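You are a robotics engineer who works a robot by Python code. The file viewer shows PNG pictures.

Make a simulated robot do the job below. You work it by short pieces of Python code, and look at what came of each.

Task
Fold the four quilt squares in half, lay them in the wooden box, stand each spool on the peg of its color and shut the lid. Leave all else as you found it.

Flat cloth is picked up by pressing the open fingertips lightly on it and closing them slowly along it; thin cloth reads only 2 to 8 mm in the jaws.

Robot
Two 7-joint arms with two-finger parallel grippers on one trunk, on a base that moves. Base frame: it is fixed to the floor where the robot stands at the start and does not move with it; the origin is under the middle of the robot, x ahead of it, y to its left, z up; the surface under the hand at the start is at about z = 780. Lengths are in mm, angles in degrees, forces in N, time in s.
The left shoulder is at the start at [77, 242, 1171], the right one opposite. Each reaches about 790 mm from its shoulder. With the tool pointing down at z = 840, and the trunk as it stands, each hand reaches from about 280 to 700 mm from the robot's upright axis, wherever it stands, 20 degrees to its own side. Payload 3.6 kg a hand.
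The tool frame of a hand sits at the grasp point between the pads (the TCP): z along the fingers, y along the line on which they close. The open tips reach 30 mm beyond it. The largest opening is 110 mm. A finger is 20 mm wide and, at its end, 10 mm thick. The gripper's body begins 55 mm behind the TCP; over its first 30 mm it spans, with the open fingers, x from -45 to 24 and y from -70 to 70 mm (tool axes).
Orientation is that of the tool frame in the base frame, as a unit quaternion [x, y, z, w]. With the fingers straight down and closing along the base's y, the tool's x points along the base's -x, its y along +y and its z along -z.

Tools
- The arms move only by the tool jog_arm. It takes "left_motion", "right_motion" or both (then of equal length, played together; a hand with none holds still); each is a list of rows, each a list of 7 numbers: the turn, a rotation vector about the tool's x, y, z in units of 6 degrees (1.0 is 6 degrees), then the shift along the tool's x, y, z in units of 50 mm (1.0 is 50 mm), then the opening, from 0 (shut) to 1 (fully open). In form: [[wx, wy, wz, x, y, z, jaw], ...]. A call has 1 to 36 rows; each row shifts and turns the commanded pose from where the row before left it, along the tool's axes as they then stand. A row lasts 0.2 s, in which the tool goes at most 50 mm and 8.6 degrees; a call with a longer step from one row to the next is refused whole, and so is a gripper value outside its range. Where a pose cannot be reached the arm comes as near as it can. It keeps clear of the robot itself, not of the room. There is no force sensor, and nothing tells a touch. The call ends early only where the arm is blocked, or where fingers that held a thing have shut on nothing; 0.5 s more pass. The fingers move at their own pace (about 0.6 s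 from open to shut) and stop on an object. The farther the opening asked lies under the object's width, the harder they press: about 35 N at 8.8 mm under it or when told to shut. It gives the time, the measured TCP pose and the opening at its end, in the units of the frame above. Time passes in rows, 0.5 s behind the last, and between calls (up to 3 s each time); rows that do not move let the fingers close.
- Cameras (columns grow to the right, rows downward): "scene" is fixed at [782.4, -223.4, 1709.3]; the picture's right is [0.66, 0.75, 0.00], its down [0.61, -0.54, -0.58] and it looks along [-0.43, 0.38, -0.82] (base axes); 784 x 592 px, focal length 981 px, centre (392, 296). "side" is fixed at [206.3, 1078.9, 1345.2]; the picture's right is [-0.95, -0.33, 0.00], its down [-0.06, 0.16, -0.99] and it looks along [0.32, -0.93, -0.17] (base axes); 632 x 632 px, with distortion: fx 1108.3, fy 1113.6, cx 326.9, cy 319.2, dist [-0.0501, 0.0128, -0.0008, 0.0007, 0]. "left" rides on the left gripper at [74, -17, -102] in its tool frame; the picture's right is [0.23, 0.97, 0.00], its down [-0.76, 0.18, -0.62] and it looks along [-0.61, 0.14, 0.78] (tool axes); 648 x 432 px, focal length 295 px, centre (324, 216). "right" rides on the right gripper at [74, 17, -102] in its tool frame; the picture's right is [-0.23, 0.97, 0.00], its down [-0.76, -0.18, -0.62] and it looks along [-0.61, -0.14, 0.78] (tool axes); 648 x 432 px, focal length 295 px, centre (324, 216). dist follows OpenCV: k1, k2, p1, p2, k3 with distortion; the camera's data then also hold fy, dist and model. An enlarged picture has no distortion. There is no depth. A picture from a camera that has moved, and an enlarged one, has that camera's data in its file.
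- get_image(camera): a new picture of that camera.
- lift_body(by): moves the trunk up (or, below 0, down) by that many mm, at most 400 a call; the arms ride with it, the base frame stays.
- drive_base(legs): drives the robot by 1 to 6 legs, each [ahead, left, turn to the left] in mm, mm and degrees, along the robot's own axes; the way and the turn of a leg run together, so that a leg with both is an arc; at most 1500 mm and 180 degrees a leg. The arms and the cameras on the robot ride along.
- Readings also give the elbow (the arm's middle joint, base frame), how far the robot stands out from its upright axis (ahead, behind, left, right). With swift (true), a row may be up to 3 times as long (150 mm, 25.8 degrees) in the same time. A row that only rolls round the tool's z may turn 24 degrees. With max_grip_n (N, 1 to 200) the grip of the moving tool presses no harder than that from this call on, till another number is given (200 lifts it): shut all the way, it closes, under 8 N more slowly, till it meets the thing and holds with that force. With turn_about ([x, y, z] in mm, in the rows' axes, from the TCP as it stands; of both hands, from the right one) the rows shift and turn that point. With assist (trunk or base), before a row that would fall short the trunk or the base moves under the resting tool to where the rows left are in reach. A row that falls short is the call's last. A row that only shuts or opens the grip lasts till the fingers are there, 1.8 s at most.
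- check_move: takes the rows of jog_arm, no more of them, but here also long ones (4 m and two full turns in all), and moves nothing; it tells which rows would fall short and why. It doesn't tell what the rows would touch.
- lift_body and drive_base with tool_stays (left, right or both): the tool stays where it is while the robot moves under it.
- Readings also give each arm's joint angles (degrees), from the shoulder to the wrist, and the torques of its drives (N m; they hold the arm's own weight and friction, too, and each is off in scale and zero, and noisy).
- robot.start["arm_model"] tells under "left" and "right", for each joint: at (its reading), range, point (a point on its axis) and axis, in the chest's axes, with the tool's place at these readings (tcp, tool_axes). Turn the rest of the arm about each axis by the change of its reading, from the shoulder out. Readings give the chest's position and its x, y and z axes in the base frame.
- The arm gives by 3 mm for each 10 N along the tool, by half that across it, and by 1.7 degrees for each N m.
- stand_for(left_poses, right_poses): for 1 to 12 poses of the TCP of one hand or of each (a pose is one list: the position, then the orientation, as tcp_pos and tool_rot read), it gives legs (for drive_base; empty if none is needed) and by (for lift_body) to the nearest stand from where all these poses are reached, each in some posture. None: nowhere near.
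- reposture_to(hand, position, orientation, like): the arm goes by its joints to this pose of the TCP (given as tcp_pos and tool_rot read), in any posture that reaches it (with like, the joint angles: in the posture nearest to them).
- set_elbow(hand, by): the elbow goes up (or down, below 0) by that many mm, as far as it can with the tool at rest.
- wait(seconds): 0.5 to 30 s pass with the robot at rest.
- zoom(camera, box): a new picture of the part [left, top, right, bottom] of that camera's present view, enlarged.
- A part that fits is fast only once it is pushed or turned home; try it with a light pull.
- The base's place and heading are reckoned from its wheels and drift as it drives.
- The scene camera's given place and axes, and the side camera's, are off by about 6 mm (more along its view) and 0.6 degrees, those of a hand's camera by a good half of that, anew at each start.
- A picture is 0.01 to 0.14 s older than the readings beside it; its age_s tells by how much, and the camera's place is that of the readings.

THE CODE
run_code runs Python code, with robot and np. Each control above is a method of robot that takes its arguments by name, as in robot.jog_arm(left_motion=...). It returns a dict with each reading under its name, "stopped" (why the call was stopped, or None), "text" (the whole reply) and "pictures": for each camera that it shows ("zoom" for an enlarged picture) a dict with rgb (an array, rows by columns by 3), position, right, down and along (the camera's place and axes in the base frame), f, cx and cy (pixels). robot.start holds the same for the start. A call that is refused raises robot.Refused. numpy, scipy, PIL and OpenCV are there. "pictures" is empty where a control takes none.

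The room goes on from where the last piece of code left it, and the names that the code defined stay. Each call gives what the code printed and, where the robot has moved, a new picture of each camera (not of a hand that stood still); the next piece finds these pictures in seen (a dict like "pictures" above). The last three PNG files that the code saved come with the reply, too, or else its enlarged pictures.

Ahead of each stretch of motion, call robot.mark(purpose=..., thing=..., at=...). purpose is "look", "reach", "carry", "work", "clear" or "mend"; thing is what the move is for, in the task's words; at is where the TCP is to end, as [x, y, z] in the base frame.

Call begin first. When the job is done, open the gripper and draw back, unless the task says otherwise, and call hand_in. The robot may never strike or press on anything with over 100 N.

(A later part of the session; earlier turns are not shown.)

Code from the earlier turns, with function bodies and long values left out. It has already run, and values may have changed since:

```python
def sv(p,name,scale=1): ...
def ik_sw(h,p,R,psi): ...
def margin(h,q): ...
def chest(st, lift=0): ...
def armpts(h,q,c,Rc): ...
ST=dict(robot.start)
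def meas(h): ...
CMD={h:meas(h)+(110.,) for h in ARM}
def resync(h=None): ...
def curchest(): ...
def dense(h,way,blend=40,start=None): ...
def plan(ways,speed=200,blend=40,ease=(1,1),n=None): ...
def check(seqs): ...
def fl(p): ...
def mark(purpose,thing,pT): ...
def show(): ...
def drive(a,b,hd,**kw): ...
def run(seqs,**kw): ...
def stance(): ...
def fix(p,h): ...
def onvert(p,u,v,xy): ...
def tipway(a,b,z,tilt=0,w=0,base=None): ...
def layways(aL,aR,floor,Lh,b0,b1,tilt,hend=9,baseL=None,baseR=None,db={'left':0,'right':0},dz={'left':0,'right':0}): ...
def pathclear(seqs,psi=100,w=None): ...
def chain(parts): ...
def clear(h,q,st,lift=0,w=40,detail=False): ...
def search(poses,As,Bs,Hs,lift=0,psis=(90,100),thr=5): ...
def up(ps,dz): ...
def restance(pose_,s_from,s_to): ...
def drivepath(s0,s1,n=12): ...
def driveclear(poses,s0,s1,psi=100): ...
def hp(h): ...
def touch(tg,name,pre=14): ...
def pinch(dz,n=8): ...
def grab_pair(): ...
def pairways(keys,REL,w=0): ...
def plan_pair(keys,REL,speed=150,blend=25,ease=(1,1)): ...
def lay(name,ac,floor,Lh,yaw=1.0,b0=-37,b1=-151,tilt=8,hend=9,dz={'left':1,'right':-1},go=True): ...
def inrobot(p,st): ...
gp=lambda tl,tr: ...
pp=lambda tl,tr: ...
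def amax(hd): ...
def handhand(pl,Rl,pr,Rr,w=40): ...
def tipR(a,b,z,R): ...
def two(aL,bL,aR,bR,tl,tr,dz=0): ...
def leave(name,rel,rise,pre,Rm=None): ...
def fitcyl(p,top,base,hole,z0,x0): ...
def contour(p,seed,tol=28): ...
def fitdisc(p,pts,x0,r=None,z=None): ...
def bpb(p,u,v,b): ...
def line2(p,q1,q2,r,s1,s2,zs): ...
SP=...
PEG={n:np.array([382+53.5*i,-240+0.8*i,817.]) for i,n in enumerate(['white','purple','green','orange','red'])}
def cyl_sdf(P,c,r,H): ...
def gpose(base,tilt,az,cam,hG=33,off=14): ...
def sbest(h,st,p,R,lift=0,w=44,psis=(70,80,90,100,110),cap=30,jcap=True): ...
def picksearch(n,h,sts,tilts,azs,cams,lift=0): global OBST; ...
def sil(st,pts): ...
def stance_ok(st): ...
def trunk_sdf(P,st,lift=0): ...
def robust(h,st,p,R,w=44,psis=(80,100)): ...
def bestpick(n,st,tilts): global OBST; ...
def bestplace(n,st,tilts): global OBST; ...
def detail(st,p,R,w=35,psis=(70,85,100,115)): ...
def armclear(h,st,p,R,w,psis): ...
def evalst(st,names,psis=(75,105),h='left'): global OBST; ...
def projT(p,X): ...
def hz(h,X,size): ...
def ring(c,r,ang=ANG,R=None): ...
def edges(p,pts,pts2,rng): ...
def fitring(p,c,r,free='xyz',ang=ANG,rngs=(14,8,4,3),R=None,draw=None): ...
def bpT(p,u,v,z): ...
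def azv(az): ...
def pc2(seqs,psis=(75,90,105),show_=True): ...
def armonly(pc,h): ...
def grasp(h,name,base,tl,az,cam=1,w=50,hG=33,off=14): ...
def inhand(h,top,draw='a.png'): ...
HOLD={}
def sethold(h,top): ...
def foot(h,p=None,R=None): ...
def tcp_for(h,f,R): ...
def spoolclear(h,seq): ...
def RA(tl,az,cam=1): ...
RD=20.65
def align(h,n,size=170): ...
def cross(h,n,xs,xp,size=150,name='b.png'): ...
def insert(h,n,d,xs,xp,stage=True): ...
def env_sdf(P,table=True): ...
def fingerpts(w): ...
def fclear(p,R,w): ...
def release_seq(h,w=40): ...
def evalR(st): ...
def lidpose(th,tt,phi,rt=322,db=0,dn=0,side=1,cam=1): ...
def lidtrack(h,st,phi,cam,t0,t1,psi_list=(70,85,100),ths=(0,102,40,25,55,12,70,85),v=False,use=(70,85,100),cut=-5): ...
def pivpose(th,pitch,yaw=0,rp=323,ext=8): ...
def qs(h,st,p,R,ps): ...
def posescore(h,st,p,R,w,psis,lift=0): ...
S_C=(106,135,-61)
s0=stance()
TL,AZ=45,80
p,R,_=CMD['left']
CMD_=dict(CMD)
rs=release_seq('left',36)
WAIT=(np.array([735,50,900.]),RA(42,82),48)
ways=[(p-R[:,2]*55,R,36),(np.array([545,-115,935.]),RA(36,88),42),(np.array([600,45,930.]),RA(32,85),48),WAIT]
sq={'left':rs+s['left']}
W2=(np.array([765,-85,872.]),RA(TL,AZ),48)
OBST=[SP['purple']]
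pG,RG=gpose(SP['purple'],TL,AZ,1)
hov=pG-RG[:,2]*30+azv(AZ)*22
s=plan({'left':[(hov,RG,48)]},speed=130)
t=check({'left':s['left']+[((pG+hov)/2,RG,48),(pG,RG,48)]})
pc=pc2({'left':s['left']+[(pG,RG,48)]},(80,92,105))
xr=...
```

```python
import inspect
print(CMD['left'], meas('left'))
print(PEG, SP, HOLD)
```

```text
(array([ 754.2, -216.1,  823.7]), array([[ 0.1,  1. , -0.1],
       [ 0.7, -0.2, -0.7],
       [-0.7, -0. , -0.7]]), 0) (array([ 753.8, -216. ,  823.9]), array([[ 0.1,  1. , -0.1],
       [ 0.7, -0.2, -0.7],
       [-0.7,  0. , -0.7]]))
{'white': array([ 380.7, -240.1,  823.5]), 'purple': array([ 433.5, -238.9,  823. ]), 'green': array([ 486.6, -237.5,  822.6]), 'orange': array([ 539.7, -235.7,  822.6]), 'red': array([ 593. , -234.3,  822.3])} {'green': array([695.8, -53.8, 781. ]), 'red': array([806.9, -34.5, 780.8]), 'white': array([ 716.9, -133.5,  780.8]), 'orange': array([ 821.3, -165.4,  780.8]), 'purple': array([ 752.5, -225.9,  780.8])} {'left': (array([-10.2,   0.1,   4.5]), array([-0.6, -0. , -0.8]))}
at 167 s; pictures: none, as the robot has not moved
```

```python
from PIL import Image
def sv_(a,n): Image.fromarray(a).save(n)
s=robot.get_image(camera='scene')['pictures']['scene'];sd=robot.get_image(camera='side')['pictures']['side'];l=hp('left')
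sv_(s['rgb'],'a.png');sv_(sd['rgb'],'b.png');sv_(l['rgb'],'c.png')
show()
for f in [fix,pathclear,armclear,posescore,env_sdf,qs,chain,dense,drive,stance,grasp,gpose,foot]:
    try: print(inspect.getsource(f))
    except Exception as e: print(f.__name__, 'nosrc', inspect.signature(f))
print(OBST)
```

```text
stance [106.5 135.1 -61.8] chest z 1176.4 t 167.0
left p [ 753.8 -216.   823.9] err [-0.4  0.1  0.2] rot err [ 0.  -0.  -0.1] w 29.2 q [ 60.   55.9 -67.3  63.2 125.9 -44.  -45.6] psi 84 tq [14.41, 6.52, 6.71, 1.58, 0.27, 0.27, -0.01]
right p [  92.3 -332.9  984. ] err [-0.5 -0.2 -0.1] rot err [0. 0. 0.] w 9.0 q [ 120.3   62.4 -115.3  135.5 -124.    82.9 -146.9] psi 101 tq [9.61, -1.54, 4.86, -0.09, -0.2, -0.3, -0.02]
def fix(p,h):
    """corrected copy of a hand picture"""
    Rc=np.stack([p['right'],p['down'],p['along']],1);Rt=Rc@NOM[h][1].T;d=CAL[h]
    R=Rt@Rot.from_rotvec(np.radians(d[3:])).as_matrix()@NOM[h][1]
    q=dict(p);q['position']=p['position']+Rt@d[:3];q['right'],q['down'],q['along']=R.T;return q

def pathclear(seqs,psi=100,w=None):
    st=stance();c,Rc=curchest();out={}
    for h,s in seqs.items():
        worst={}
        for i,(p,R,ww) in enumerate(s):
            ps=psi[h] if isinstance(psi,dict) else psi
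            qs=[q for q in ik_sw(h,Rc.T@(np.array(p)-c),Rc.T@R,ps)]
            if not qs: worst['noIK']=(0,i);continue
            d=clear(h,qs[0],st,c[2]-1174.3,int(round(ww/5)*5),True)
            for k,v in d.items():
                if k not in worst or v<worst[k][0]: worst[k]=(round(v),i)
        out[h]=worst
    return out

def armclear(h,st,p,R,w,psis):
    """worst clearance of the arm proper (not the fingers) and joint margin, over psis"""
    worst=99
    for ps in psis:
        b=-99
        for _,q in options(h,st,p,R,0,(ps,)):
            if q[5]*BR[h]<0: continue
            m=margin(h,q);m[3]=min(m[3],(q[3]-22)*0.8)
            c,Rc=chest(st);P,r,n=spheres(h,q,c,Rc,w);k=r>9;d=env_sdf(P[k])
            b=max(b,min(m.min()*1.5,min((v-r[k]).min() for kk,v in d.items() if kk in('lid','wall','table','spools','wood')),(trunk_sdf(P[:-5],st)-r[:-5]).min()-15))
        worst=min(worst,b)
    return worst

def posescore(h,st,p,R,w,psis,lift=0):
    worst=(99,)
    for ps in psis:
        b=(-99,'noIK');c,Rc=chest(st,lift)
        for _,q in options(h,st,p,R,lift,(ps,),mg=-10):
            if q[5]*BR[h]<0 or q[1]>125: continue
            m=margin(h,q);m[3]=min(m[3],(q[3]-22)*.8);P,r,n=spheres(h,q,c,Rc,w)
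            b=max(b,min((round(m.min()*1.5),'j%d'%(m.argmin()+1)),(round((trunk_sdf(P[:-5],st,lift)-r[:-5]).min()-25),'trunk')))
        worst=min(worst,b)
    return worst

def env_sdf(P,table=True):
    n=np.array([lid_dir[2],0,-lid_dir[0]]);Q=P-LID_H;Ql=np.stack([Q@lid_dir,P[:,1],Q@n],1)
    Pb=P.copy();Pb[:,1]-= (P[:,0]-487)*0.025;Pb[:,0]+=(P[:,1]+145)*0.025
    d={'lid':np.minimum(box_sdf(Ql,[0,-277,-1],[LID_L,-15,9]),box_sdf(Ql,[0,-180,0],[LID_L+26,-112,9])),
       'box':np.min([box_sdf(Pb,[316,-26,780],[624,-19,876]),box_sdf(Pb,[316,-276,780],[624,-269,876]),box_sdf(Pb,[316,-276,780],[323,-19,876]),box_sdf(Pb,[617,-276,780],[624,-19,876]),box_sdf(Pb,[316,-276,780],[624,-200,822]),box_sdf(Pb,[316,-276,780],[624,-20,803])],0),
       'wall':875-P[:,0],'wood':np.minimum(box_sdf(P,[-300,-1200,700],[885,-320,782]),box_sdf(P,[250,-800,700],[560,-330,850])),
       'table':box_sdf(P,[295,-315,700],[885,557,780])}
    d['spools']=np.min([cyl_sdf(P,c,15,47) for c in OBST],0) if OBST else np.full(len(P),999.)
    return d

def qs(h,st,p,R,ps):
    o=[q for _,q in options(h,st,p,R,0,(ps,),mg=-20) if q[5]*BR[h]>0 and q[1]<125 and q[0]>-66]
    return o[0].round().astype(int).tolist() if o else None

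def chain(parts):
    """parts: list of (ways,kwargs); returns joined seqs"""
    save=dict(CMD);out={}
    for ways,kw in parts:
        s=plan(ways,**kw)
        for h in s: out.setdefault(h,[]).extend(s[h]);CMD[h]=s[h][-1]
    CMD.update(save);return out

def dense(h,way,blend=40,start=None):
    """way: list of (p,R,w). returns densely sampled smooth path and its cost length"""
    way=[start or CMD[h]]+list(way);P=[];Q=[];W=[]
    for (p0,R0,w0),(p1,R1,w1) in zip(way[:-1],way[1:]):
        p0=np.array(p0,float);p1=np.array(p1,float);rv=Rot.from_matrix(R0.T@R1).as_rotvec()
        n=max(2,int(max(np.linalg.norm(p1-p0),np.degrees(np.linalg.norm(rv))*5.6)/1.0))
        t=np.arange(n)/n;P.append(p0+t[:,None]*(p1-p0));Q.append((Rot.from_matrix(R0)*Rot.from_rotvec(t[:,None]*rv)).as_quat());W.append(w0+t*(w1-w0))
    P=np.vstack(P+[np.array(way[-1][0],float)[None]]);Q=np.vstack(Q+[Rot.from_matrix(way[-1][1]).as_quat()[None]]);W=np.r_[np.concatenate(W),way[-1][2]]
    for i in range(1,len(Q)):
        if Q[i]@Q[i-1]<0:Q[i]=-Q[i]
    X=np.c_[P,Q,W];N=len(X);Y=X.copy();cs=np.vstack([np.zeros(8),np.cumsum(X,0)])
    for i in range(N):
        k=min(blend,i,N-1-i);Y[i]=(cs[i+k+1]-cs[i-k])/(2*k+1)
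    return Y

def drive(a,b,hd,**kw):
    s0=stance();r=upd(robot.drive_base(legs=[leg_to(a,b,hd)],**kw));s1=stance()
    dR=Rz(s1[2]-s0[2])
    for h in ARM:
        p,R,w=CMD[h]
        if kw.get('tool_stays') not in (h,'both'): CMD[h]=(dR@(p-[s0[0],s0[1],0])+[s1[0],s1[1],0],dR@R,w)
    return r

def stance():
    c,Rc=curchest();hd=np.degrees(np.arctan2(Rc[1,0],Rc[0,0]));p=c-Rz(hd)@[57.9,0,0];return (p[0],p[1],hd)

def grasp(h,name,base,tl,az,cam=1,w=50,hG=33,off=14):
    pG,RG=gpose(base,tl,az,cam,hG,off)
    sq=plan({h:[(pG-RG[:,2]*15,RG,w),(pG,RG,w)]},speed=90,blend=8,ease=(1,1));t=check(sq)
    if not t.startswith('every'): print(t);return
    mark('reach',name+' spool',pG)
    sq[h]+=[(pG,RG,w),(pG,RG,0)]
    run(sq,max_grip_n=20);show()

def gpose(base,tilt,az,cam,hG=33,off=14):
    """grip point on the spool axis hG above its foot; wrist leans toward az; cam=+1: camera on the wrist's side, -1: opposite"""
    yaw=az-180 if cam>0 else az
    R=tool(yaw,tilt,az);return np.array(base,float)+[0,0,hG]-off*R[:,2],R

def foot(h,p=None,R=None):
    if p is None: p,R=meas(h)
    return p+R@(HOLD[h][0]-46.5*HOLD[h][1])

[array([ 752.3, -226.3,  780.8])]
at 167 s; pictures: a.png, b.png, c.png
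```

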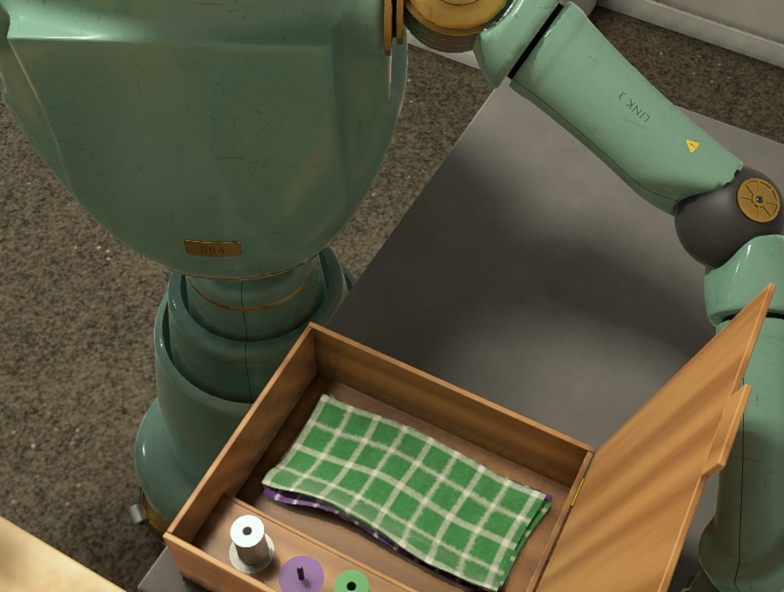

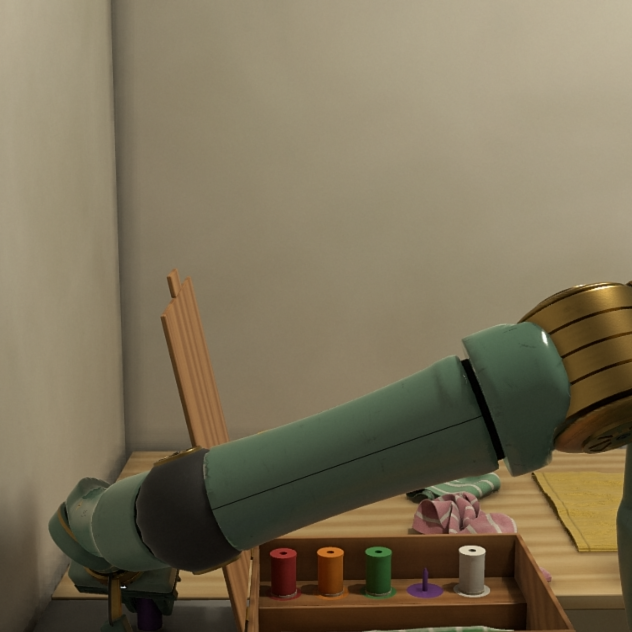

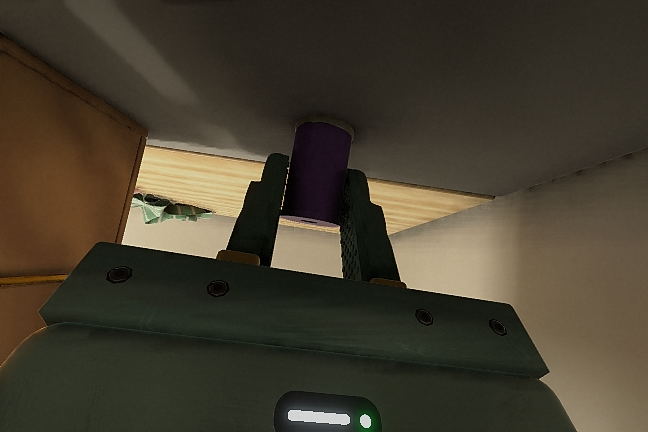

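```python
sethold('left',(752.5,-227.0,826.9));OBST.clear();print(HOLD)
PEG['purple']=np.array([435.5,-235.5,823.])
RP=RA(45,91.5)
pH=tcp_for('left',PEG['purple']+[0,0,37],RP);print(pH)
p0,R0,_=CMD['left']
way=[(p0+[0,2,16],R0,0),((768,-85,875),R0,0),((742,55,925),RA(45,88),0),((600,50,950),RA(45,91.5),0),((470,-100,945),RP,0),(pH+[0,12,22],RP,0),(pH,RP,0)]
sq=plan({'left':way},speed=220,blend=30);print(len(sq['left']));print(check(sq))
for ps in (70,80,90,100):
    print(ps,pathclear(sq,ps))
print(spoolclear('left',sq['left']))
st=stance()
for p,R,w in sq['left'][::2]: print(np.round(p),[qs('left',st,p,R,ps) for ps in (70,85)])
```

```text
{'left': (array([-9.9,  0.7,  5.7]), array([-0.7,  0. , -0.7]))}
[ 434.6 -224.5  903.5]
19
left hand would fall short: row 12, 13, 14, 15, 16 (row 12: joint 4 at its end (1 is at the shoulder); short by 39.0 mm and 0.0 degrees; another posture of the arm reaches the last pose; with assist the robot looks for a place from which the rows are in reach)
70 {'left': {'lid': (36, 0), 'box': (25, 18), 'wall': (37, 3), 'wood': (90, 18), 'spools': (941, 0), 'table': (57, 0), 'trunk': (79, 15), 'noIK': (0, 14)}}
80 {'left': {'lid': (37, 0), 'box': (25, 18), 'wall': (37, 3), 'wood': (90, 18), 'spools': (941, 0), 'table': (57, 0), 'trunk': (79, 15), 'noIK': (0, 14)}}
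90 {'left': {'lid': (30, 18), 'box': (25, 18), 'wall': (37, 3), 'wood': (90, 18), 'spools': (941, 0), 'table': (57, 0), 'trunk': (79, 15), 'noIK': (0, 14)}}
100 {'left': {'lid': (20, 18), 'box': (25, 18), 'wall': (37, 3), 'wood': (90, 18), 'spools': (941, 0), 'table': (57, 0), 'trunk': (79, 15), 'noIK': (0, 14)}}
{'lid': 40, 'box': 20, 'wall': 95, 'spools': 984}
[ 755. -212.  836.] [[50, 54, -46, 65, 114, -54, -37], [62, 58, -69, 65, 126, -44, -44]]
[ 762. -137.  861.] [[32, 63, -27, 79, 115, -58, -35], [47, 70, -53, 79, 126, -47, -43]]
[762. -50. 887.] [[-3, 67, 9, 91, 118, -63, -34], [-6, 77, 1, 91, 127, -50, -42]]
[745.  34. 918.] [[-37, 61, 45, 104, 119, -66, -30], [-57, 68, 53, 104, 127, -52, -39]]
[673.  53. 937.] [[-50, 51, 55, 124, 110, -63, -18], [111, 122, -117, 124, 113, -47, -25]]
[589.  36. 949.] [[-53, 47, 54, 143, 94, -61, 1], None]
[528. -33. 947.] [None, None]
[ 472. -104.  944.] [None, None]
[ 442. -189.  929.] [[49, 52, -60, 137, 52, -85, 75], [71, 56, -85, 137, 48, -77, 85]]
[ 435. -224.  903.] [[52, 46, -66, 129, 48, -81, 74], [71, 49, -88, 129, 45, -74, 85]]
at 167 s; pictures: scene, side
```

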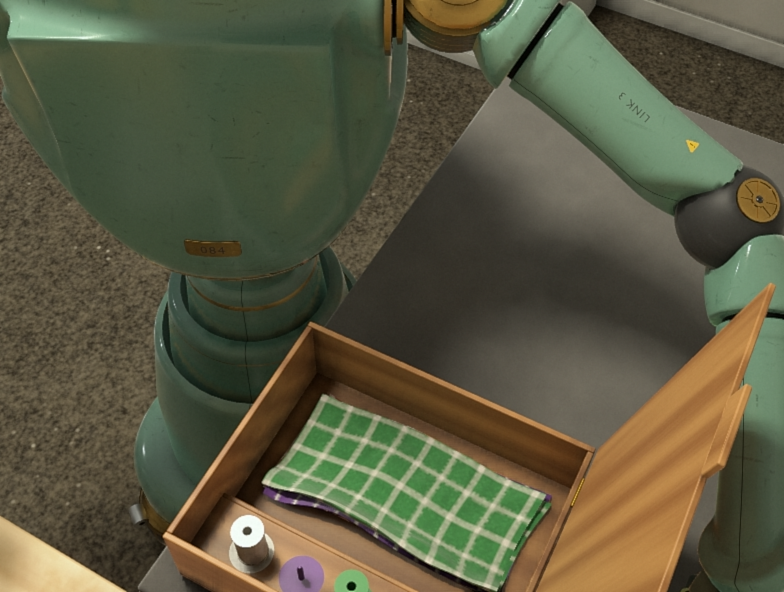

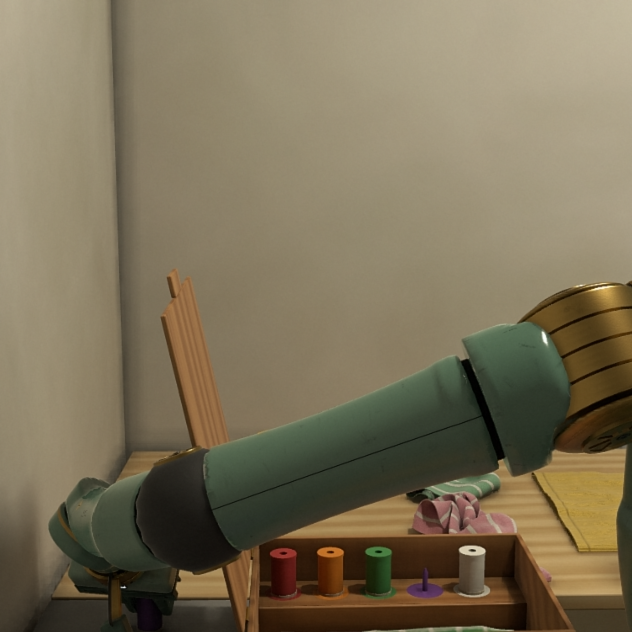

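```python
import itertools
st=stance();c_,Rc_=curchest()
def j4max(sq,ps=80):
    m=0
    for p,R,w in sq['left']:
        o=ik_sw('left',Rc_.T@(np.array(p)-c_),Rc_.T@R,ps)
        m=max(m,o[0][3] if o else 199)
    return round(m)
for (a1,az1),(a2,b2,az2),(a3,b3,az3) in itertools.product([(600,80),(610,72)],[(555,-50,72),(545,-50,65),(560,-50,80)],[(500,-165,80),(490,-160,74)]):
    way=[(p0+[0,2,16],R0,0),((768,-85,868),R0,0),((738,52,915),R0,0),((a1,48,938),RA(45,az1),0),((a2,b2,940),RA(45,az2),0),((a3,b3,938),RA(45,az3),0),(pH+[6,4,22],RP,0),(pH,RP,0)]
    sq=plan({'left':way},speed=220,blend=30)
    pc=pc2(sq,(70,85),False)['left']
    print(a1,az1,a2,b2,az2,a3,b3,az3,'n',len(sq['left']),'j4',j4max(sq),{k:v for k,v in pc.items() if v[0]<40},spoolclear('left',sq['left']))
```

```text
600 80 555 -50 72 500 -165 80 n 19 j4 137 {'lid': (22, 12, 70), 'box': (25, 18, 70), 'wall': (37, 3, 70)} {'lid': 38, 'box': 15, 'wall': 95, 'spools': 984}
600 80 555 -50 72 490 -160 74 n 20 j4 136 {'lid': (22, 12, 70), 'box': (25, 19, 70), 'wall': (37, 3, 70)} {'lid': 38, 'box': 16, 'wall': 95, 'spools': 984}
600 80 545 -50 65 500 -165 80 n 19 j4 136 {'lid': (25, 12, 70), 'box': (25, 18, 70), 'wall': (37, 3, 70)} {'lid': 38, 'box': 15, 'wall': 95, 'spools': 984}
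600 80 545 -50 65 490 -160 74 n 20 j4 136 {'lid': (23, 12, 70), 'box': (25, 19, 70), 'wall': (37, 3, 70)} {'lid': 38, 'box': 17, 'wall': 95, 'spools': 984}
600 80 560 -50 80 500 -165 80 n 19 j4 139 {'lid': (25, 12, 70), 'box': (25, 18, 70), 'wall': (37, 3, 70)} {'lid': 37, 'box': 15, 'wall': 95, 'spools': 984}
600 80 560 -50 80 490 -160 74 n 20 j4 139 {'lid': (24, 12, 70), 'box': (25, 19, 70), 'wall': (37, 3, 70)} {'lid': 37, 'box': 16, 'wall': 95, 'spools': 984}
610 72 555 -50 72 500 -165 80 n 19 j4 137 {'lid': (19, 11, 70), 'box': (25, 18, 70), 'wall': (37, 3, 70)} {'lid': 33, 'box': 15, 'wall': 95, 'spools': 984}
610 72 555 -50 72 490 -160 74 n 19 j4 136 {'lid': (18, 11, 70), 'box': (25, 18, 70), 'wall': (37, 3, 70)} {'lid': 33, 'box': 16, 'wall': 95, 'spools': 984}
610 72 545 -50 65 500 -165 80 n 19 j4 136 {'lid': (21, 11, 70), 'box': (25, 18, 70), 'wall': (37, 3, 70)} {'lid': 35, 'box': 15, 'wall': 95, 'spools': 984}
610 72 545 -50 65 490 -160 74 n 19 j4 136 {'lid': (21, 11, 70), 'box': (25, 18, 70), 'wall': (37, 3, 70)} {'lid': 36, 'box': 16, 'wall': 95, 'spools': 984}
610 72 560 -50 80 500 -165 80 n 19 j4 139 {'lid': (22, 11, 70), 'box': (25, 18, 70), 'wall': (37, 3, 70)} {'lid': 32, 'box': 15, 'wall': 95, 'spools': 984}
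610 72 560 -50 80 490 -160 74 n 19 j4 139 {'lid': (20, 11, 70), 'box': (25, 18, 70), 'wall': (37, 3, 70)} {'lid': 31, 'box': 17, 'wall': 95, 'spools': 984}
at 167 s; pictures: none, as the robot has not moved
```

```python
for v in [((738,55,915),(590,52,940),82,(542,-45,943),75,(495,-160,940),82),((738,55,912),(595,55,938),82,(540,-40,942),72,(492,-160,940),80)]:
    way=[(p0+[0,2,16],R0,0),((768,-85,868),R0,0),(v[0],R0,0),(v[1],RA(45,v[2]),0),(v[3],RA(45,v[4]),0),(v[5],RA(45,v[6]),0),(pH+[6,4,22],RP,0),(pH,RP,0)]
    sq=plan({'left':way},speed=210,blend=30)
    print(len(sq['left']),j4max(sq),check(sq))
    for ps in (65,80,95): print(ps,{k:v for k,v in pathclear(sq,ps)['left'].items() if v[0]<45})
    print(spoolclear('left',sq['left']))
for i,(p,R,w) in enumerate(sq['left']): print(i,np.round(p),[qs('left',st,p,R,ps) for ps in (70,85)])
```

```text
20 141 every row is in reach
65 {'lid': (34, 0), 'box': (25, 19), 'wall': (37, 3)}
80 {'lid': (37, 0), 'box': (25, 19), 'wall': (37, 3)}
95 {'lid': (24, 19), 'box': (25, 19), 'wall': (37, 3)}
{'lid': 42, 'box': 18, 'wall': 95, 'spools': 984}
20 140 every row is in reach
65 {'lid': (34, 0), 'box': (25, 19), 'wall': (37, 3)}
80 {'lid': (37, 0), 'box': (25, 19), 'wall': (37, 3)}
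95 {'lid': (24, 19), 'box': (25, 19), 'wall': (37, 3)}
{'lid': 44, 'box': 16, 'wall': 95, 'spools': 984}
0 [ 754. -212.  835.] [[50, 53, -46, 65, 114, -54, -37], [62, 58, -69, 65, 126, -44, -44]]
1 [ 757. -184.  846.] [[44, 58, -40, 71, 114, -55, -36], [58, 63, -64, 71, 125, -45, -42]]
2 [ 762. -142.  856.] [[33, 62, -29, 77, 115, -58, -36], [48, 69, -54, 77, 126, -47, -43]]
3 [ 766. -100.  865.] [[20, 65, -15, 82, 117, -60, -37], [31, 74, -38, 82, 128, -49, -45]]
4 [762. -59. 876.] [[3, 67, 3, 88, 119, -63, -37], [5, 77, -10, 88, 129, -51, -45]]
5 [754. -18. 889.] [[-15, 66, 21, 94, 121, -66, -37], [-26, 75, 21, 94, 130, -53, -46]]
6 [745.  22. 902.] [[-30, 63, 36, 99, 124, -69, -38], [-47, 71, 43, 99, 132, -56, -47]]
7 [727.  51. 913.] [[-40, 59, 47, 105, 125, -71, -37], [-59, 66, 54, 105, 132, -57, -47]]
8 [687.  55. 921.] [[-46, 54, 51, 115, 121, -69, -32], [-64, 61, 59, 115, 126, -54, -41]]
9 [645.  55. 929.] [[-50, 50, 54, 125, 116, -67, -26], [112, 123, -119, 125, 119, -51, -34]]
10 [604.  51. 936.] [[-52, 47, 54, 134, 110, -65, -20], None]
11 [577.  24. 939.] [[-49, 51, 49, 139, 104, -64, -13], [112, 121, -122, 139, 103, -47, -18]]
12 [555. -14. 941.] [[-41, 57, 40, 140, 99, -63, -6], [-62, 67, 52, 140, 96, -46, -9]]
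13 [536. -52. 942.] [[-27, 63, 25, 140, 91, -62, 4], [-46, 75, 36, 140, 87, -46, 4]]
14 [519. -92. 941.] [[-6, 66, 2, 140, 81, -63, 19], [-4, 80, -5, 140, 74, -47, 23]]
15 [ 503. -132.  940.] [[19, 66, -23, 138, 72, -66, 33], [45, 76, -54, 138, 65, -52, 40]]
16 [ 483. -169.  937.] [[37, 61, -43, 136, 64, -70, 48], [64, 68, -74, 136, 57, -59, 57]]
17 [ 456. -202.  930.] [[49, 53, -58, 133, 55, -78, 65], [71, 57, -83, 133, 51, -69, 75]]
18 [ 438. -222.  916.] [[53, 47, -65, 130, 50, -82, 74], [72, 50, -87, 130, 47, -75, 84]]
19 [ 435. -224.  903.] [[52, 46, -66, 129, 48, -81, 74], [71, 49, -88, 129, 45, -74, 85]]
at 167 s; pictures: scene, side
```

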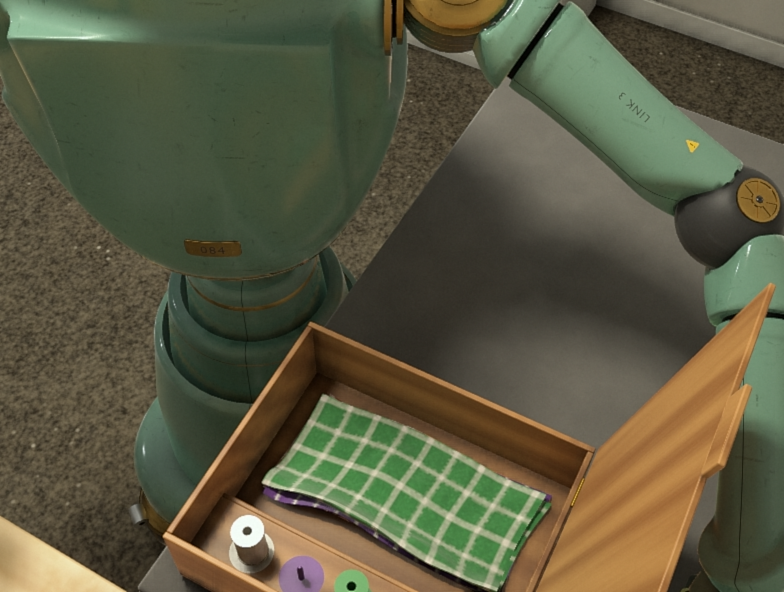

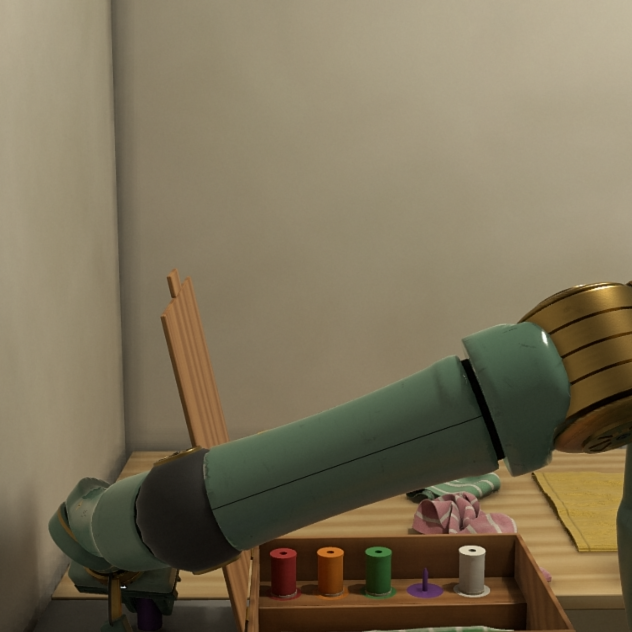

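```python
way=[(p0+[0,2,16],R0,0),((768,-85,868),R0,0),((738,55,912),R0,0),((595,55,940),RA(45,82),0),((540,-40,944),RA(45,72),0),((492,-160,942),RA(45,80),0)]
sq=plan({'left':way},speed=200,blend=30)
t=check(sq);print(len(sq['left']),t)
for ps in (60,80,100,115): print(ps,{k:v for k,v in pathclear(sq,ps)['left'].items() if v[0]<45})
if t.startswith('every'):
    mark('carry','purple spool',pH);run(sq);show()
```

```text
19 every row is in reach
60 {'lid': (32, 0), 'box': (40, 13), 'wall': (37, 3)}
80 {'lid': (37, 0), 'box': (40, 13), 'wall': (37, 3)}
100 {'lid': (37, 0), 'box': (40, 13), 'wall': (37, 3)}
115 {'lid': (28, 0), 'box': (40, 13), 'wall': (37, 3)}
stance [106.4 135.4 -61.8] chest z 1177.0 t 171.6
left p [ 490.8 -159.9  941.8] err [-1.2  0.1 -0.2] rot err [-0.3  0.2 -0.2] w 29.2 q [-38.4 144.1   9.  136.1 150.   33.9 -54. ] psi 146 tq [11.91, 3.82, 3.75, -0.31, -0.35, 0.36, -0.01]
right p [  92.2 -332.8  984. ] err [-0.6 -0.1 -0.1] rot err [0. 0. 0.] w 9.0 q [ 120.3   62.4 -115.4  135.5 -124.    82.8 -146.8] psi 101 tq [9.39, -1.31, 4.82, -0.08, -0.19, -0.29, -0.01]
at 172 s; pictures: scene, left, side
```

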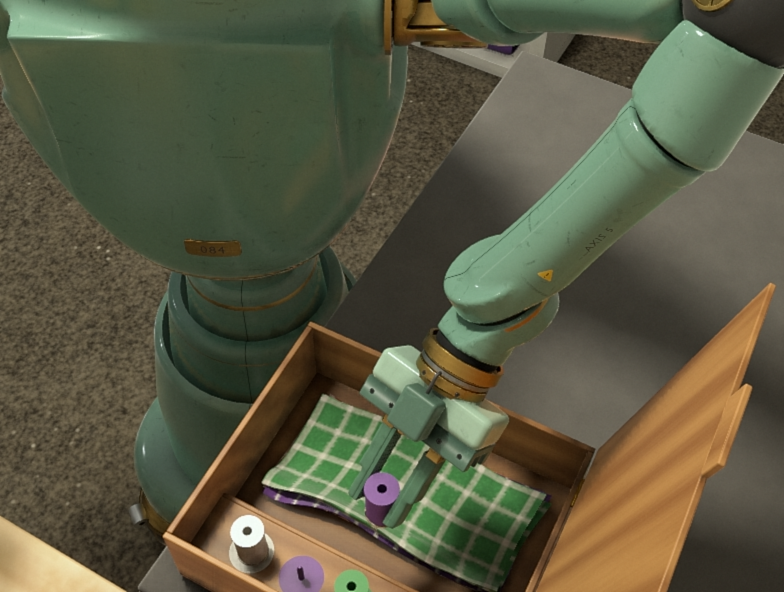

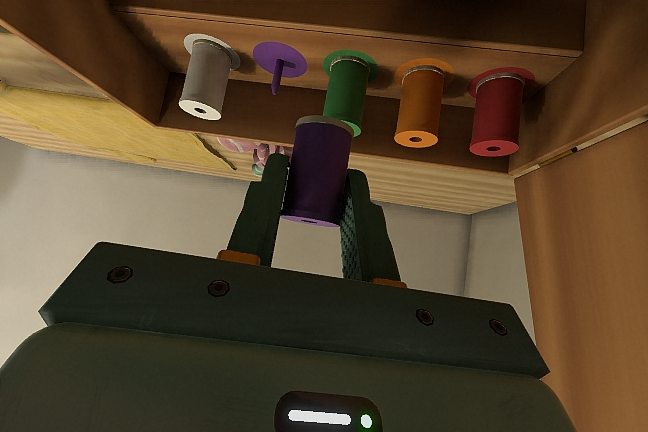

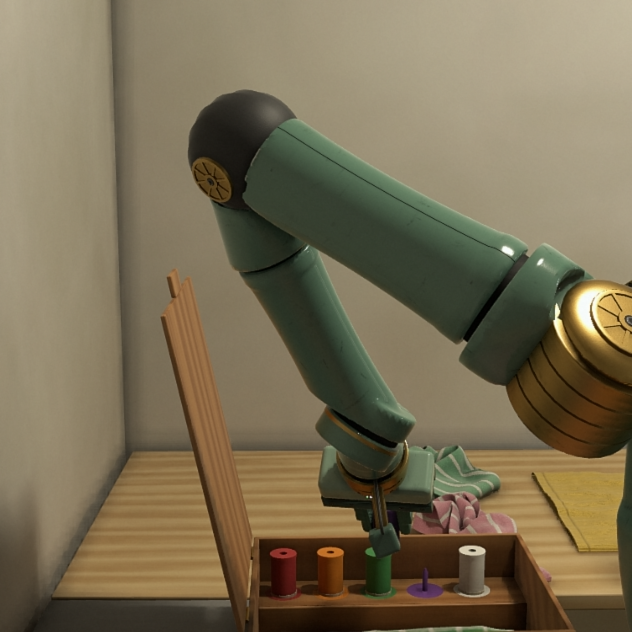

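```python
print([ (j['at'],j['range']) for j in robot.start['arm_model']['left']['joints']] if 'joints' in robot.start['arm_model']['left'] else robot.start['arm_model']['left'])
st=stance();c_,Rc_=curchest()
qn=np.array(ST['left_joint angles']);print(clear('left',qn,st,c_[2]-1174.3,30,True),ST.get('left_elbow'))
sq=plan({'left':[(pH+[6,4,22],RP,0),(pH,RP,0),(pH-[0,0,38],RP,0)]},speed=150,blend=20);print(check(sq))
for P,R in [(pH,RP),(pH-[0,0,38],RP),(pH-[0,0,38],RA(45,80))]:
  for ps in (110,120,135,146,160):
    for q in ik_sw('left',Rc_.T@(P-c_),Rc_.T@R,ps):
        if abs(q[4]-qn[4])<100 or True: print(np.round(P),ps,np.round(q),{k:round(v) for k,v in clear('left',q,st,c_[2]-1174.3,30,True).items() if v<60})
# pictures
p,R=meas('left');top=p+R@HOLD['left'][0];print('top',top)
z=hz('left',PEG['purple'],140);im=z['rgb'].copy();xp,qp=fitring(z,PEG['purple'],RD,'xyz',rngs=(16,10,5,3),draw=im);print('peg xyz',xp,qp)
xp2,qp=fitring(z,PEG['purple'],RD,'xy',rngs=(16,10,5,3));print('peg xy',xp2,qp);sv(im,'a.png')
z=hz('scene',top,120);im=z['rgb'].copy();xs,q_=fitring(z,top,14.8,'xy',rngs=(30,16,8,4),draw=im);print('scene top',xs,q_);sv(im,'b.png')
z=hz('scene',PEG['purple'],120);im=z['rgb'].copy();xq,q_=fitring(z,PEG['purple'],RD,'xy',rngs=(30,16,8,4),draw=im);print('scene peg',xq,q_);sv(im,'c.png')
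```

```text
{'at': [133.72, 50.09, -97.66, 101.02, 163.72, -131.79, 100.47], 'range': [[-66.0, 170.0], [-23.0, 147.0], [-147.0, 147.0], [2.0, 144.0], [-164.0, 164.0], [-164.0, 164.0], [-172.0, 172.0]], 'point': [[19.3, 173.6, 0.2], [19.3, 241.6, 0.2], [62.7, 313.4, 41.7], [182.6, 462.4, 151.2], [249.3, 409.8, 197.3], [355.2, 258.9, 263.2], [363.9, 259.1, 208.9]], 'axis': [[0.0, -1.0, -0.0001], [-0.6916, 0.0, 0.7223], [-0.4634, -0.7671, -0.4437], [0.6116, 0.0855, -0.7865], [-0.5409, 0.7708, -0.3367], [-0.9191, 0.1611, 0.3597], [-0.1584, -0.0035, 0.9874]], 'slides': [False, False, False, False, False, False, False], 'tcp': [385.3, 259.5, 75.6], 'tool_axes': [[-0.9874, 0.0065, -0.1584], [0.0059, 1.0, 0.0045], [0.1584, 0.0035, -0.9874]]}
{'lid': np.float64(81.41718024146073), 'box': np.float64(67.70049262124078), 'wall': np.float64(187.796773136017), 'wood': np.float64(162.4260401655416), 'spools': np.float64(941.0), 'table': np.float64(163.45039118064415), 'trunk': np.float64(140.542503252796)} [546.9, 287.1, 1326.1]
left hand would fall short: row 2, 3 (row 2: joint 2, 5 at its end (1 is at the shoulder); short by 4.0 mm and 1.0 degrees; another posture of the arm reaches the last pose; with assist the robot looks for a place from which the rows are in reach)
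[ 435. -224.  903.] 110 [ 101.   43. -122.  129.   37.  -63.  107.] {'lid': 4, 'box': 25}
[ 435. -224.  903.] 110 [ 101.   43. -122.  129. -178.   63. -107.] {'lid': 4, 'box': 25}
[ 435. -224.  903.] 110 [-79. 137.  58. 129.  37. -63. 107.] {'lid': 4, 'box': 25}
[ 435. -224.  903.] 110 [ -79.  137.   58.  129. -178.   63. -107.] {'lid': 4, 'box': 25}
[ 435. -224.  903.] 120 [ 110.   38. -133.  129.   32.  -60.  117.] {'lid': 2, 'box': 25}
[ 435. -224.  903.] 120 [ 110.   38. -133.  129. -180.   60.  -95.] {'lid': 2, 'box': 25}
[ 435. -224.  903.] 120 [-70. 142.  47. 129.  32. -60. 117.] {'lid': 2, 'box': 25}
[ 435. -224.  903.] 120 [ -70.  142.   47.  129. -180.   60.  -95.] {'lid': 2, 'box': 25}
[ 435. -224.  903.] 135 [ 120.   28. -146.  129.   25.  -56.  134.] {'lid': 49, 'box': 25}
[ 435. -224.  903.] 135 [ 120.   28. -146.  129.  175.   56.  -76.] {'lid': 49, 'box': 25}
[ 435. -224.  903.] 135 [-60. 152.  34. 129.  25. -56. 134.] {'lid': 49, 'box': 25}
[ 435. -224.  903.] 135 [-60. 152.  34. 129. 175.  56. -76.] {'lid': 49, 'box': 25}
[ 435. -224.  903.] 146 [ 125.   20. -154.  129.   19.  -54.  147.] {'box': 25}
[ 435. -224.  903.] 146 [ 125.   20. -154.  129.  170.   54.  -61.] {'box': 25}
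[ 435. -224.  903.] 146 [-55. 160.  26. 129.  19. -54. 147.] {'box': 25}
[ 435. -224.  903.] 146 [-55. 160.  26. 129. 170.  54. -61.] {'box': 25}
[ 435. -224.  903.] 160 [ 130.    8. -162.  129.   12.  -54.  165.] {'box': 25}
[ 435. -224.  903.] 160 [ 130.    8. -162.  129.  163.   54.  -43.] {'box': 25}
[ 435. -224.  903.] 160 [-50. 172.  18. 129.  12. -54. 165.] {'box': 25}
[ 435. -224.  903.] 160 [-50. 172.  18. 129. 163.  54. -43.] {'box': 25}
[ 435. -224.  865.] 110 [  95.   42. -123.  125.   29.  -62.  109.] {'lid': 0, 'box': 16}
[ 435. -224.  865.] 110 [  95.   42. -123.  125.  176.   62. -104.] {'lid': 0, 'box': 16}
[ 435. -224.  865.] 110 [-85. 138.  57. 125.  29. -62. 109.] {'lid': 0, 'box': 16}
[ 435. -224.  865.] 110 [ -85.  138.   57.  125.  176.   62. -104.] {'lid': 0, 'box': 16}
[ 435. -224.  865.] 120 [ 104.   36. -134.  125.   26.  -60.  120.] {'lid': -6, 'box': 16}
[ 435. -224.  865.] 120 [ 104.   36. -134.  125.  174.   60.  -92.] {'lid': -6, 'box': 16}
[ 435. -224.  865.] 120 [-76. 144.  46. 125.  26. -60. 120.] {'lid': -6, 'box': 16}
[ 435. -224.  865.] 120 [-76. 144.  46. 125. 174.  60. -92.] {'lid': -6, 'box': 16}
[ 435. -224.  865.] 135 [ 113.   26. -147.  125.   20.  -58.  137.] {'lid': 30, 'box': 16}
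[ 435. -224.  865.] 135 [ 113.   26. -147.  125.  169.   57.  -74.] {'lid': 30, 'box': 16}
[ 435. -224.  865.] 135 [-67. 153.  33. 125.  20. -58. 137.] {'lid': 30, 'box': 16}
[ 435. -224.  865.] 135 [-67. 153.  33. 125. 169.  57. -74.] {'lid': 30, 'box': 16}
[ 435. -224.  865.] 146 [ 118.   18. -154.  125.   15.  -57.  150.] {'box': 16}
[ 435. -224.  865.] 146 [ 118.   18. -154.  125.  165.   57.  -60.] {'box': 16}
[ 435. -224.  865.] 146 [-62. 162.  26. 125.  15. -57. 150.] {'box': 16}
[ 435. -224.  865.] 146 [-62. 162.  26. 125. 165.  57. -60.] {'box': 16}
[ 435. -224.  865.] 160 [ 123.    7. -163.  125.   10.  -58.  167.] {'box': 16}
[ 435. -224.  865.] 160 [ 123.    7. -163.  125.  160.   58.  -44.] {'box': 16}
[ 435. -224.  865.] 160 [-57. 173.  17. 125.  10. -58. 167.] {'box': 16}
[ 435. -224.  865.] 160 [-57. 173.  17. 125. 160.  58. -44.] {'box': 16}
[ 435. -224.  865.] 110 [  96.   46. -123.  123.   27.  -46.   92.] {'lid': 14, 'box': 16}
[ 435. -224.  865.] 110 [  96.   46. -123.  123. -177.   46. -112.] {'lid': 14, 'box': 16}
[ 435. -224.  865.] 110 [-84. 134.  57. 123.  27. -46.  92.] {'lid': 14, 'box': 16}
[ 435. -224.  865.] 110 [ -84.  134.   57.  123. -177.   46. -112.] {'lid': 14, 'box': 16}
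[ 435. -224.  865.] 120 [ 105.   40. -135.  123.   20.  -44.  106.] {'lid': -1, 'box': 16}
[ 435. -224.  865.] 120 [ 105.   40. -135.  123.  177.   44.  -97.] {'lid': -1, 'box': 16}
[ 435. -224.  865.] 120 [-75. 140.  45. 123.  20. -44. 106.] {'lid': -1, 'box': 16}
[ 435. -224.  865.] 120 [-75. 140.  45. 123. 177.  44. -97.] {'lid': -1, 'box': 16}
[ 435. -224.  865.] 135 [ 114.   30. -148.  123.    8.  -43.  128.] {'lid': 19, 'box': 16}
[ 435. -224.  865.] 135 [ 114.   30. -148.  123.  166.   43.  -75.] {'lid': 19, 'box': 16}
[ 435. -224.  865.] 135 [-66. 150.  32. 123.   8. -43. 128.] {'lid': 19, 'box': 16}
[ 435. -224.  865.] 135 [-66. 150.  32. 123. 166.  43. -75.] {'lid': 19, 'box': 16}
[ 435. -224.  865.] 146 [ 119.   22. -156.  123.    0.  -45.  144.] {'lid': 59, 'box': 16}
[ 435. -224.  865.] 146 [ 119.   22. -156.  123.  157.   45.  -59.] {'lid': 59, 'box': 16}
[ 435. -224.  865.] 146 [-61. 158.  24. 123.   0. -45. 144.] {'lid': 59, 'box': 16}
[ 435. -224.  865.] 146 [-61. 158.  24. 123. 157.  45. -59.] {'lid': 59, 'box': 16}
[ 435. -224.  865.] 160 [ 123.   11. -165.  123.   -7.  -49.  165.] {'box': 16}
[ 435. -224.  865.] 160 [ 123.   11. -165.  123.  147.   49.  -41.] {'box': 16}
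[ 435. -224.  865.] 160 [-57. 169.  15. 123.  -7. -49. 165.] {'box': 16}
[ 435. -224.  865.] 160 [-57. 169.  15. 123. 147.  49. -41.] {'box': 16}
top [ 489.5 -170.9  944.9]
peg xyz [ 441.  -234.9  823.3   20.6] (58, 60)
peg xy [ 440.9 -235.4  823.    20.6] (58, 60)
scene top [ 489.2 -169.   944.9   14.8] (12, 60)
scene peg [ 435.6 -231.6  823.    20.6] (5, 60)
at 172 s; pictures: scene, side, a.png, b.png, c.png
```

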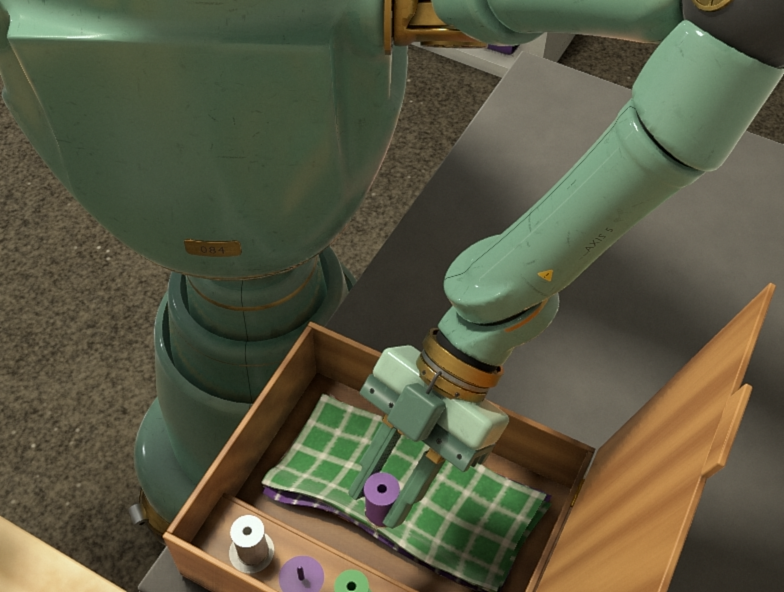

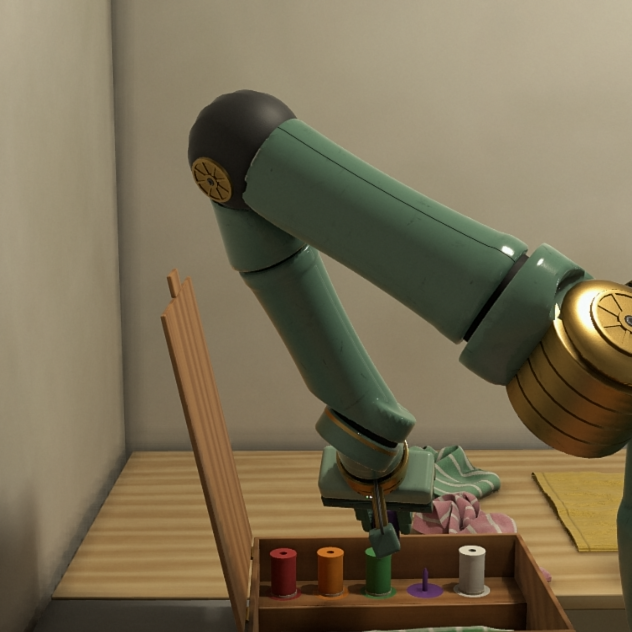

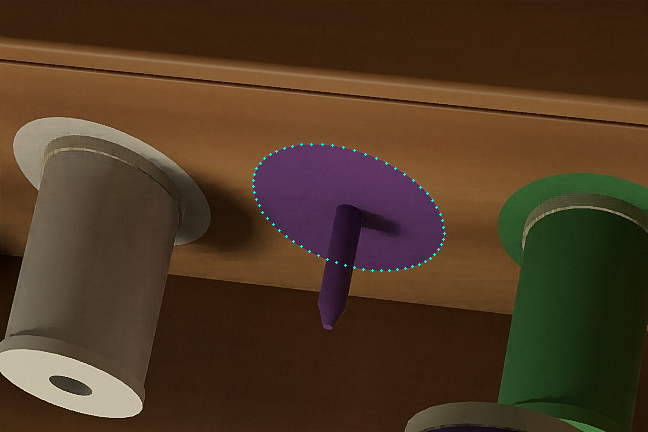

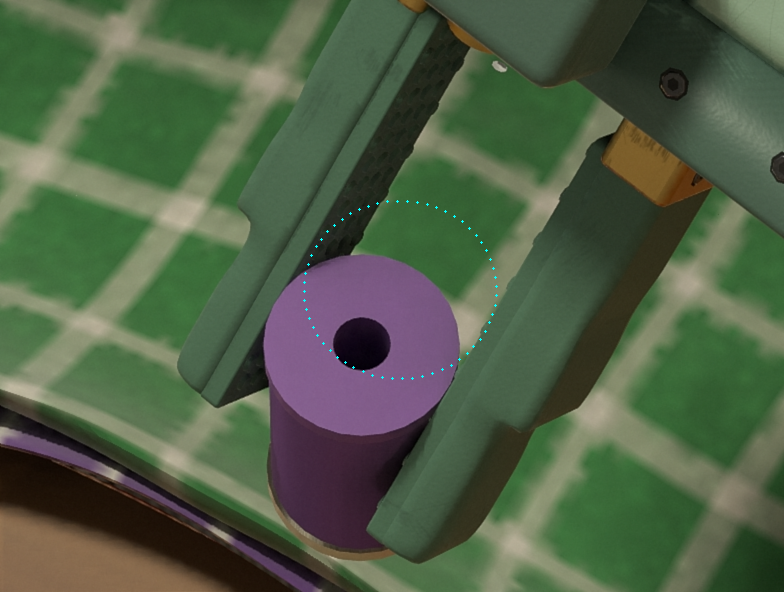

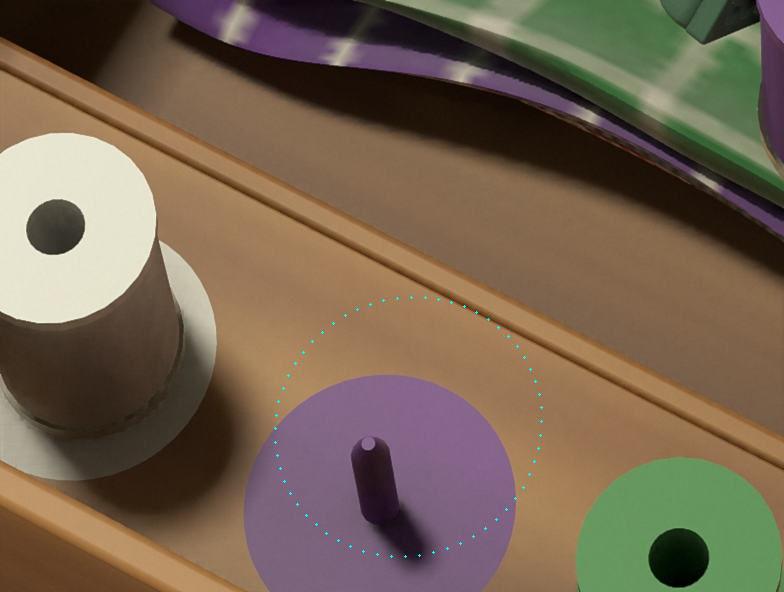

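```python
OBST[:]=[np.array(v)+[5,3.5,0] for k,v in PEG.items() if k!='purple']
PEG['purple']=np.array([440.,-235.,823.])
def flipped(st,lift,p,R,ps):
    c,Rc=chest(st,lift)
    return [q for q in ik_sw('left',Rc.T@(np.array(p)-c),Rc.T@R,ps) if q[1]>90 and q[5]>0]
print('stay in branch')
for dh in (0,-10,-20):
  for lift in (0,60):
    for az in (50,60,70,80,90):
        R=RA(45,az);s2=(st[0],st[1],st[2]+dh);row=[]
        for ps in range(100,171,10):
            ok=True;cl=99;mg=99
            for dz in (37,0):
                P=tcp_for('left',PEG['purple']+[0,0,dz],R);o=flipped(s2,lift,P,R,ps)
                if not o: ok=False;break
                d=clear('left',o[0],s2,lift,30,True);cl=min(cl,d['lid']);mg=min(mg,margin('left',o[0]).min())
            if ok and mg>0: row.append((ps,round(cl),round(mg)))
        print(dh,lift,az,row,fclear(tcp_for('left',PEG['purple'],R),R,38))
def jpath(q0,q1,n=21):
    out=[]
    for t in np.linspace(0,1,n):
        q=q0+(q1-q0)*t;p,R,pts,_=armpts('left',q,c_,Rc_);d=clear('left',q,st,c_[2]-1174.3,30,True)
        f_=foot('left',p,R);out.append((p,R,d,f_,np.degrees(np.arccos((R@HOLD['left'][1])[2]))))
    return out
print('joint paths')
for P,R in [(np.array([491,-160,950.]),RA(45,80)),(np.array([460,-200,945.]),RA(45,88)),(pH+[5,0,25],RP),(np.array([519,-92,950.]),RA(45,76))]:
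  for ps in (50,65,80):
    o=[q for q in ik_sw('left',Rc_.T@(P-c_),Rc_.T@R,ps) if q[1]<90 and q[5]<0]
    J=jpath(qn,o[0]);Ps=np.array([j[0] for j in J])
    print(P,ps,o[0].round(),'range',Ps.min(0).round(),Ps.max(0).round(),{k:round(min(j[2][k] for j in J)) for k in ('lid','box','spools','trunk','wall')},'tilt',round(max(j[4] for j in J)))
```

```text
stay in branch
0 0 50 [] {'box': 4.5, 'spools': 0.4}
0 0 60 [] {'box': 6.4, 'spools': 0.1}
0 0 70 [] {'box': 9.3, 'spools': 0.4}
0 0 80 [] {'box': 12.9, 'spools': 4.0}
0 0 90 [] {'box': 16.2, 'spools': 4.6}
0 60 50 [] {'box': 4.5, 'spools': 0.4}
0 60 60 [] {'box': 6.4, 'spools': 0.1}
0 60 70 [] {'box': 9.3, 'spools': 0.4}
0 60 80 [] {'box': 12.9, 'spools': 4.0}
0 60 90 [] {'box': 16.2, 'spools': 4.6}
-10 0 50 [(130, -6, 7), (140, 15, 11), (150, 42, 3)] {'box': 4.5, 'spools': 0.4}
-10 0 60 [(140, 20, 10), (150, 47, 2)] {'box': 6.4, 'spools': 0.1}
-10 0 70 [(140, 21, 9), (150, 55, 0)] {'box': 9.3, 'spools': 0.4}
-10 0 80 [(140, 25, 4)] {'box': 12.9, 'spools': 4.0}
-10 0 90 [] {'box': 16.2, 'spools': 4.6}
-10 60 50 [] {'box': 4.5, 'spools': 0.4}
-10 60 60 [] {'box': 6.4, 'spools': 0.1}
-10 60 70 [] {'box': 9.3, 'spools': 0.4}
-10 60 80 [] {'box': 12.9, 'spools': 4.0}
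-10 60 90 [] {'box': 16.2, 'spools': 4.6}
-20 0 50 [(120, -19, 5), (130, -10, 15), (140, 11, 15), (150, 36, 13), (160, 59, 4)] {'box': 4.5, 'spools': 0.4}
-20 0 60 [(130, -13, 9), (140, 14, 10), (150, 39, 10), (160, 64, 4)] {'box': 6.4, 'spools': 0.1}
-20 0 70 [(130, -17, 5), (140, 15, 6), (150, 37, 6), (160, 68, 2)] {'box': 9.3, 'spools': 0.4}
-20 0 80 [(130, -17, 2), (140, 15, 2), (150, 41, 2)] {'box': 12.9, 'spools': 4.0}
-20 0 90 [(130, -10, 0), (140, 21, 0), (150, 55, 0)] {'box': 16.2, 'spools': 4.6}
-20 60 50 [(140, 10, 3), (150, 30, 5), (160, 52, 5)] {'box': 4.5, 'spools': 0.4}
-20 60 60 [(140, 13, 1), (150, 30, 3), (160, 57, 4)] {'box': 6.4, 'spools': 0.1}
-20 60 70 [(150, 30, 1), (160, 61, 2)] {'box': 9.3, 'spools': 0.4}
-20 60 80 [] {'box': 12.9, 'spools': 4.0}
-20 60 90 [] {'box': 16.2, 'spools': 4.6}
joint paths
[ 491. -160.  950.] 50 [ 20.  47. -17. 136.  75. -88.  35.] range [ 490. -160.  940.] [496. -85. 982.] {'lid': 58, 'box': 68, 'spools': 64, 'trunk': 140, 'wall': 144} tilt 16
[ 491. -160.  950.] 65 [ 29.  59. -31. 136.  70. -74.  40.] range [ 490. -160.  940.] [510. -84. 982.] {'lid': 56, 'box': 68, 'spools': 64, 'trunk': 140, 'wall': 147} tilt 15
[ 491. -160.  950.] 80 [ 50.  69. -56. 136.  64. -61.  47.] range [ 490. -160.  940.] [540. -76. 988.] {'lid': 37, 'box': 68, 'spools': 64, 'trunk': 140, 'wall': 146} tilt 14
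[ 460. -200.  945.] 50 [ 32.  41. -33. 135.  62. -94.  54.] range [ 460. -200.  912.] [509. -78. 974.] {'lid': 55, 'box': 51, 'spools': 41, 'trunk': 119, 'wall': 145} tilt 18
[ 460. -200.  945.] 65 [ 44.  51. -49. 135.  59. -83.  62.] range [ 460. -200.  913.] [525. -74. 976.] {'lid': 45, 'box': 55, 'spools': 42, 'trunk': 119, 'wall': 149} tilt 19
[ 460. -200.  945.] 80 [ 64.  57. -73. 135.  55. -73.  71.] range [ 460. -200.  915.] [548. -69. 982.] {'lid': 30, 'box': 58, 'spools': 42, 'trunk': 119, 'wall': 147} tilt 22
[ 439.6 -224.5  928.5] 50 [ 36.  36. -42. 131.  54. -95.  61.] range [ 439. -225.  885.] [521. -75. 969.] {'lid': 43, 'box': 27, 'spools': 19, 'trunk': 117, 'wall': 145} tilt 19
[ 439.6 -224.5  928.5] 65 [ 49.  45. -58. 131.  53. -87.  71.] range [ 439. -225.  886.] [536. -71. 972.] {'lid': 34, 'box': 33, 'spools': 19, 'trunk': 117, 'wall': 149} tilt 22
[ 439.6 -224.5  928.5] 80 [ 67.  50. -79. 131.  51. -78.  81.] range [ 439. -225.  889.] [555. -68. 977.] {'lid': 22, 'box': 36, 'spools': 20, 'trunk': 117, 'wall': 149} tilt 26
[519. -92. 950.] 50 [ -2.  49.   9. 140.  88. -85.  18.] range [ 465. -160.  943.] [519. -79. 991.] {'lid': 59, 'box': 68, 'spools': 64, 'trunk': 137, 'wall': 141} tilt 17
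[519. -92. 950.] 65 [ -5.  62.   5. 140.  83. -69.  20.] range [ 468. -160.  943.] [519. -81. 984.] {'lid': 59, 'box': 68, 'spools': 64, 'trunk': 140, 'wall': 141} tilt 15
[519. -92. 950.] 80 [ -7.  76.  -0. 140.  77. -53.  23.] range [ 472. -160.  943.] [519. -83. 979.] {'lid': 59, 'box': 68, 'spools': 64, 'trunk': 141, 'wall': 142} tilt 14
at 172 s; pictures: none, as the robot has not moved
```

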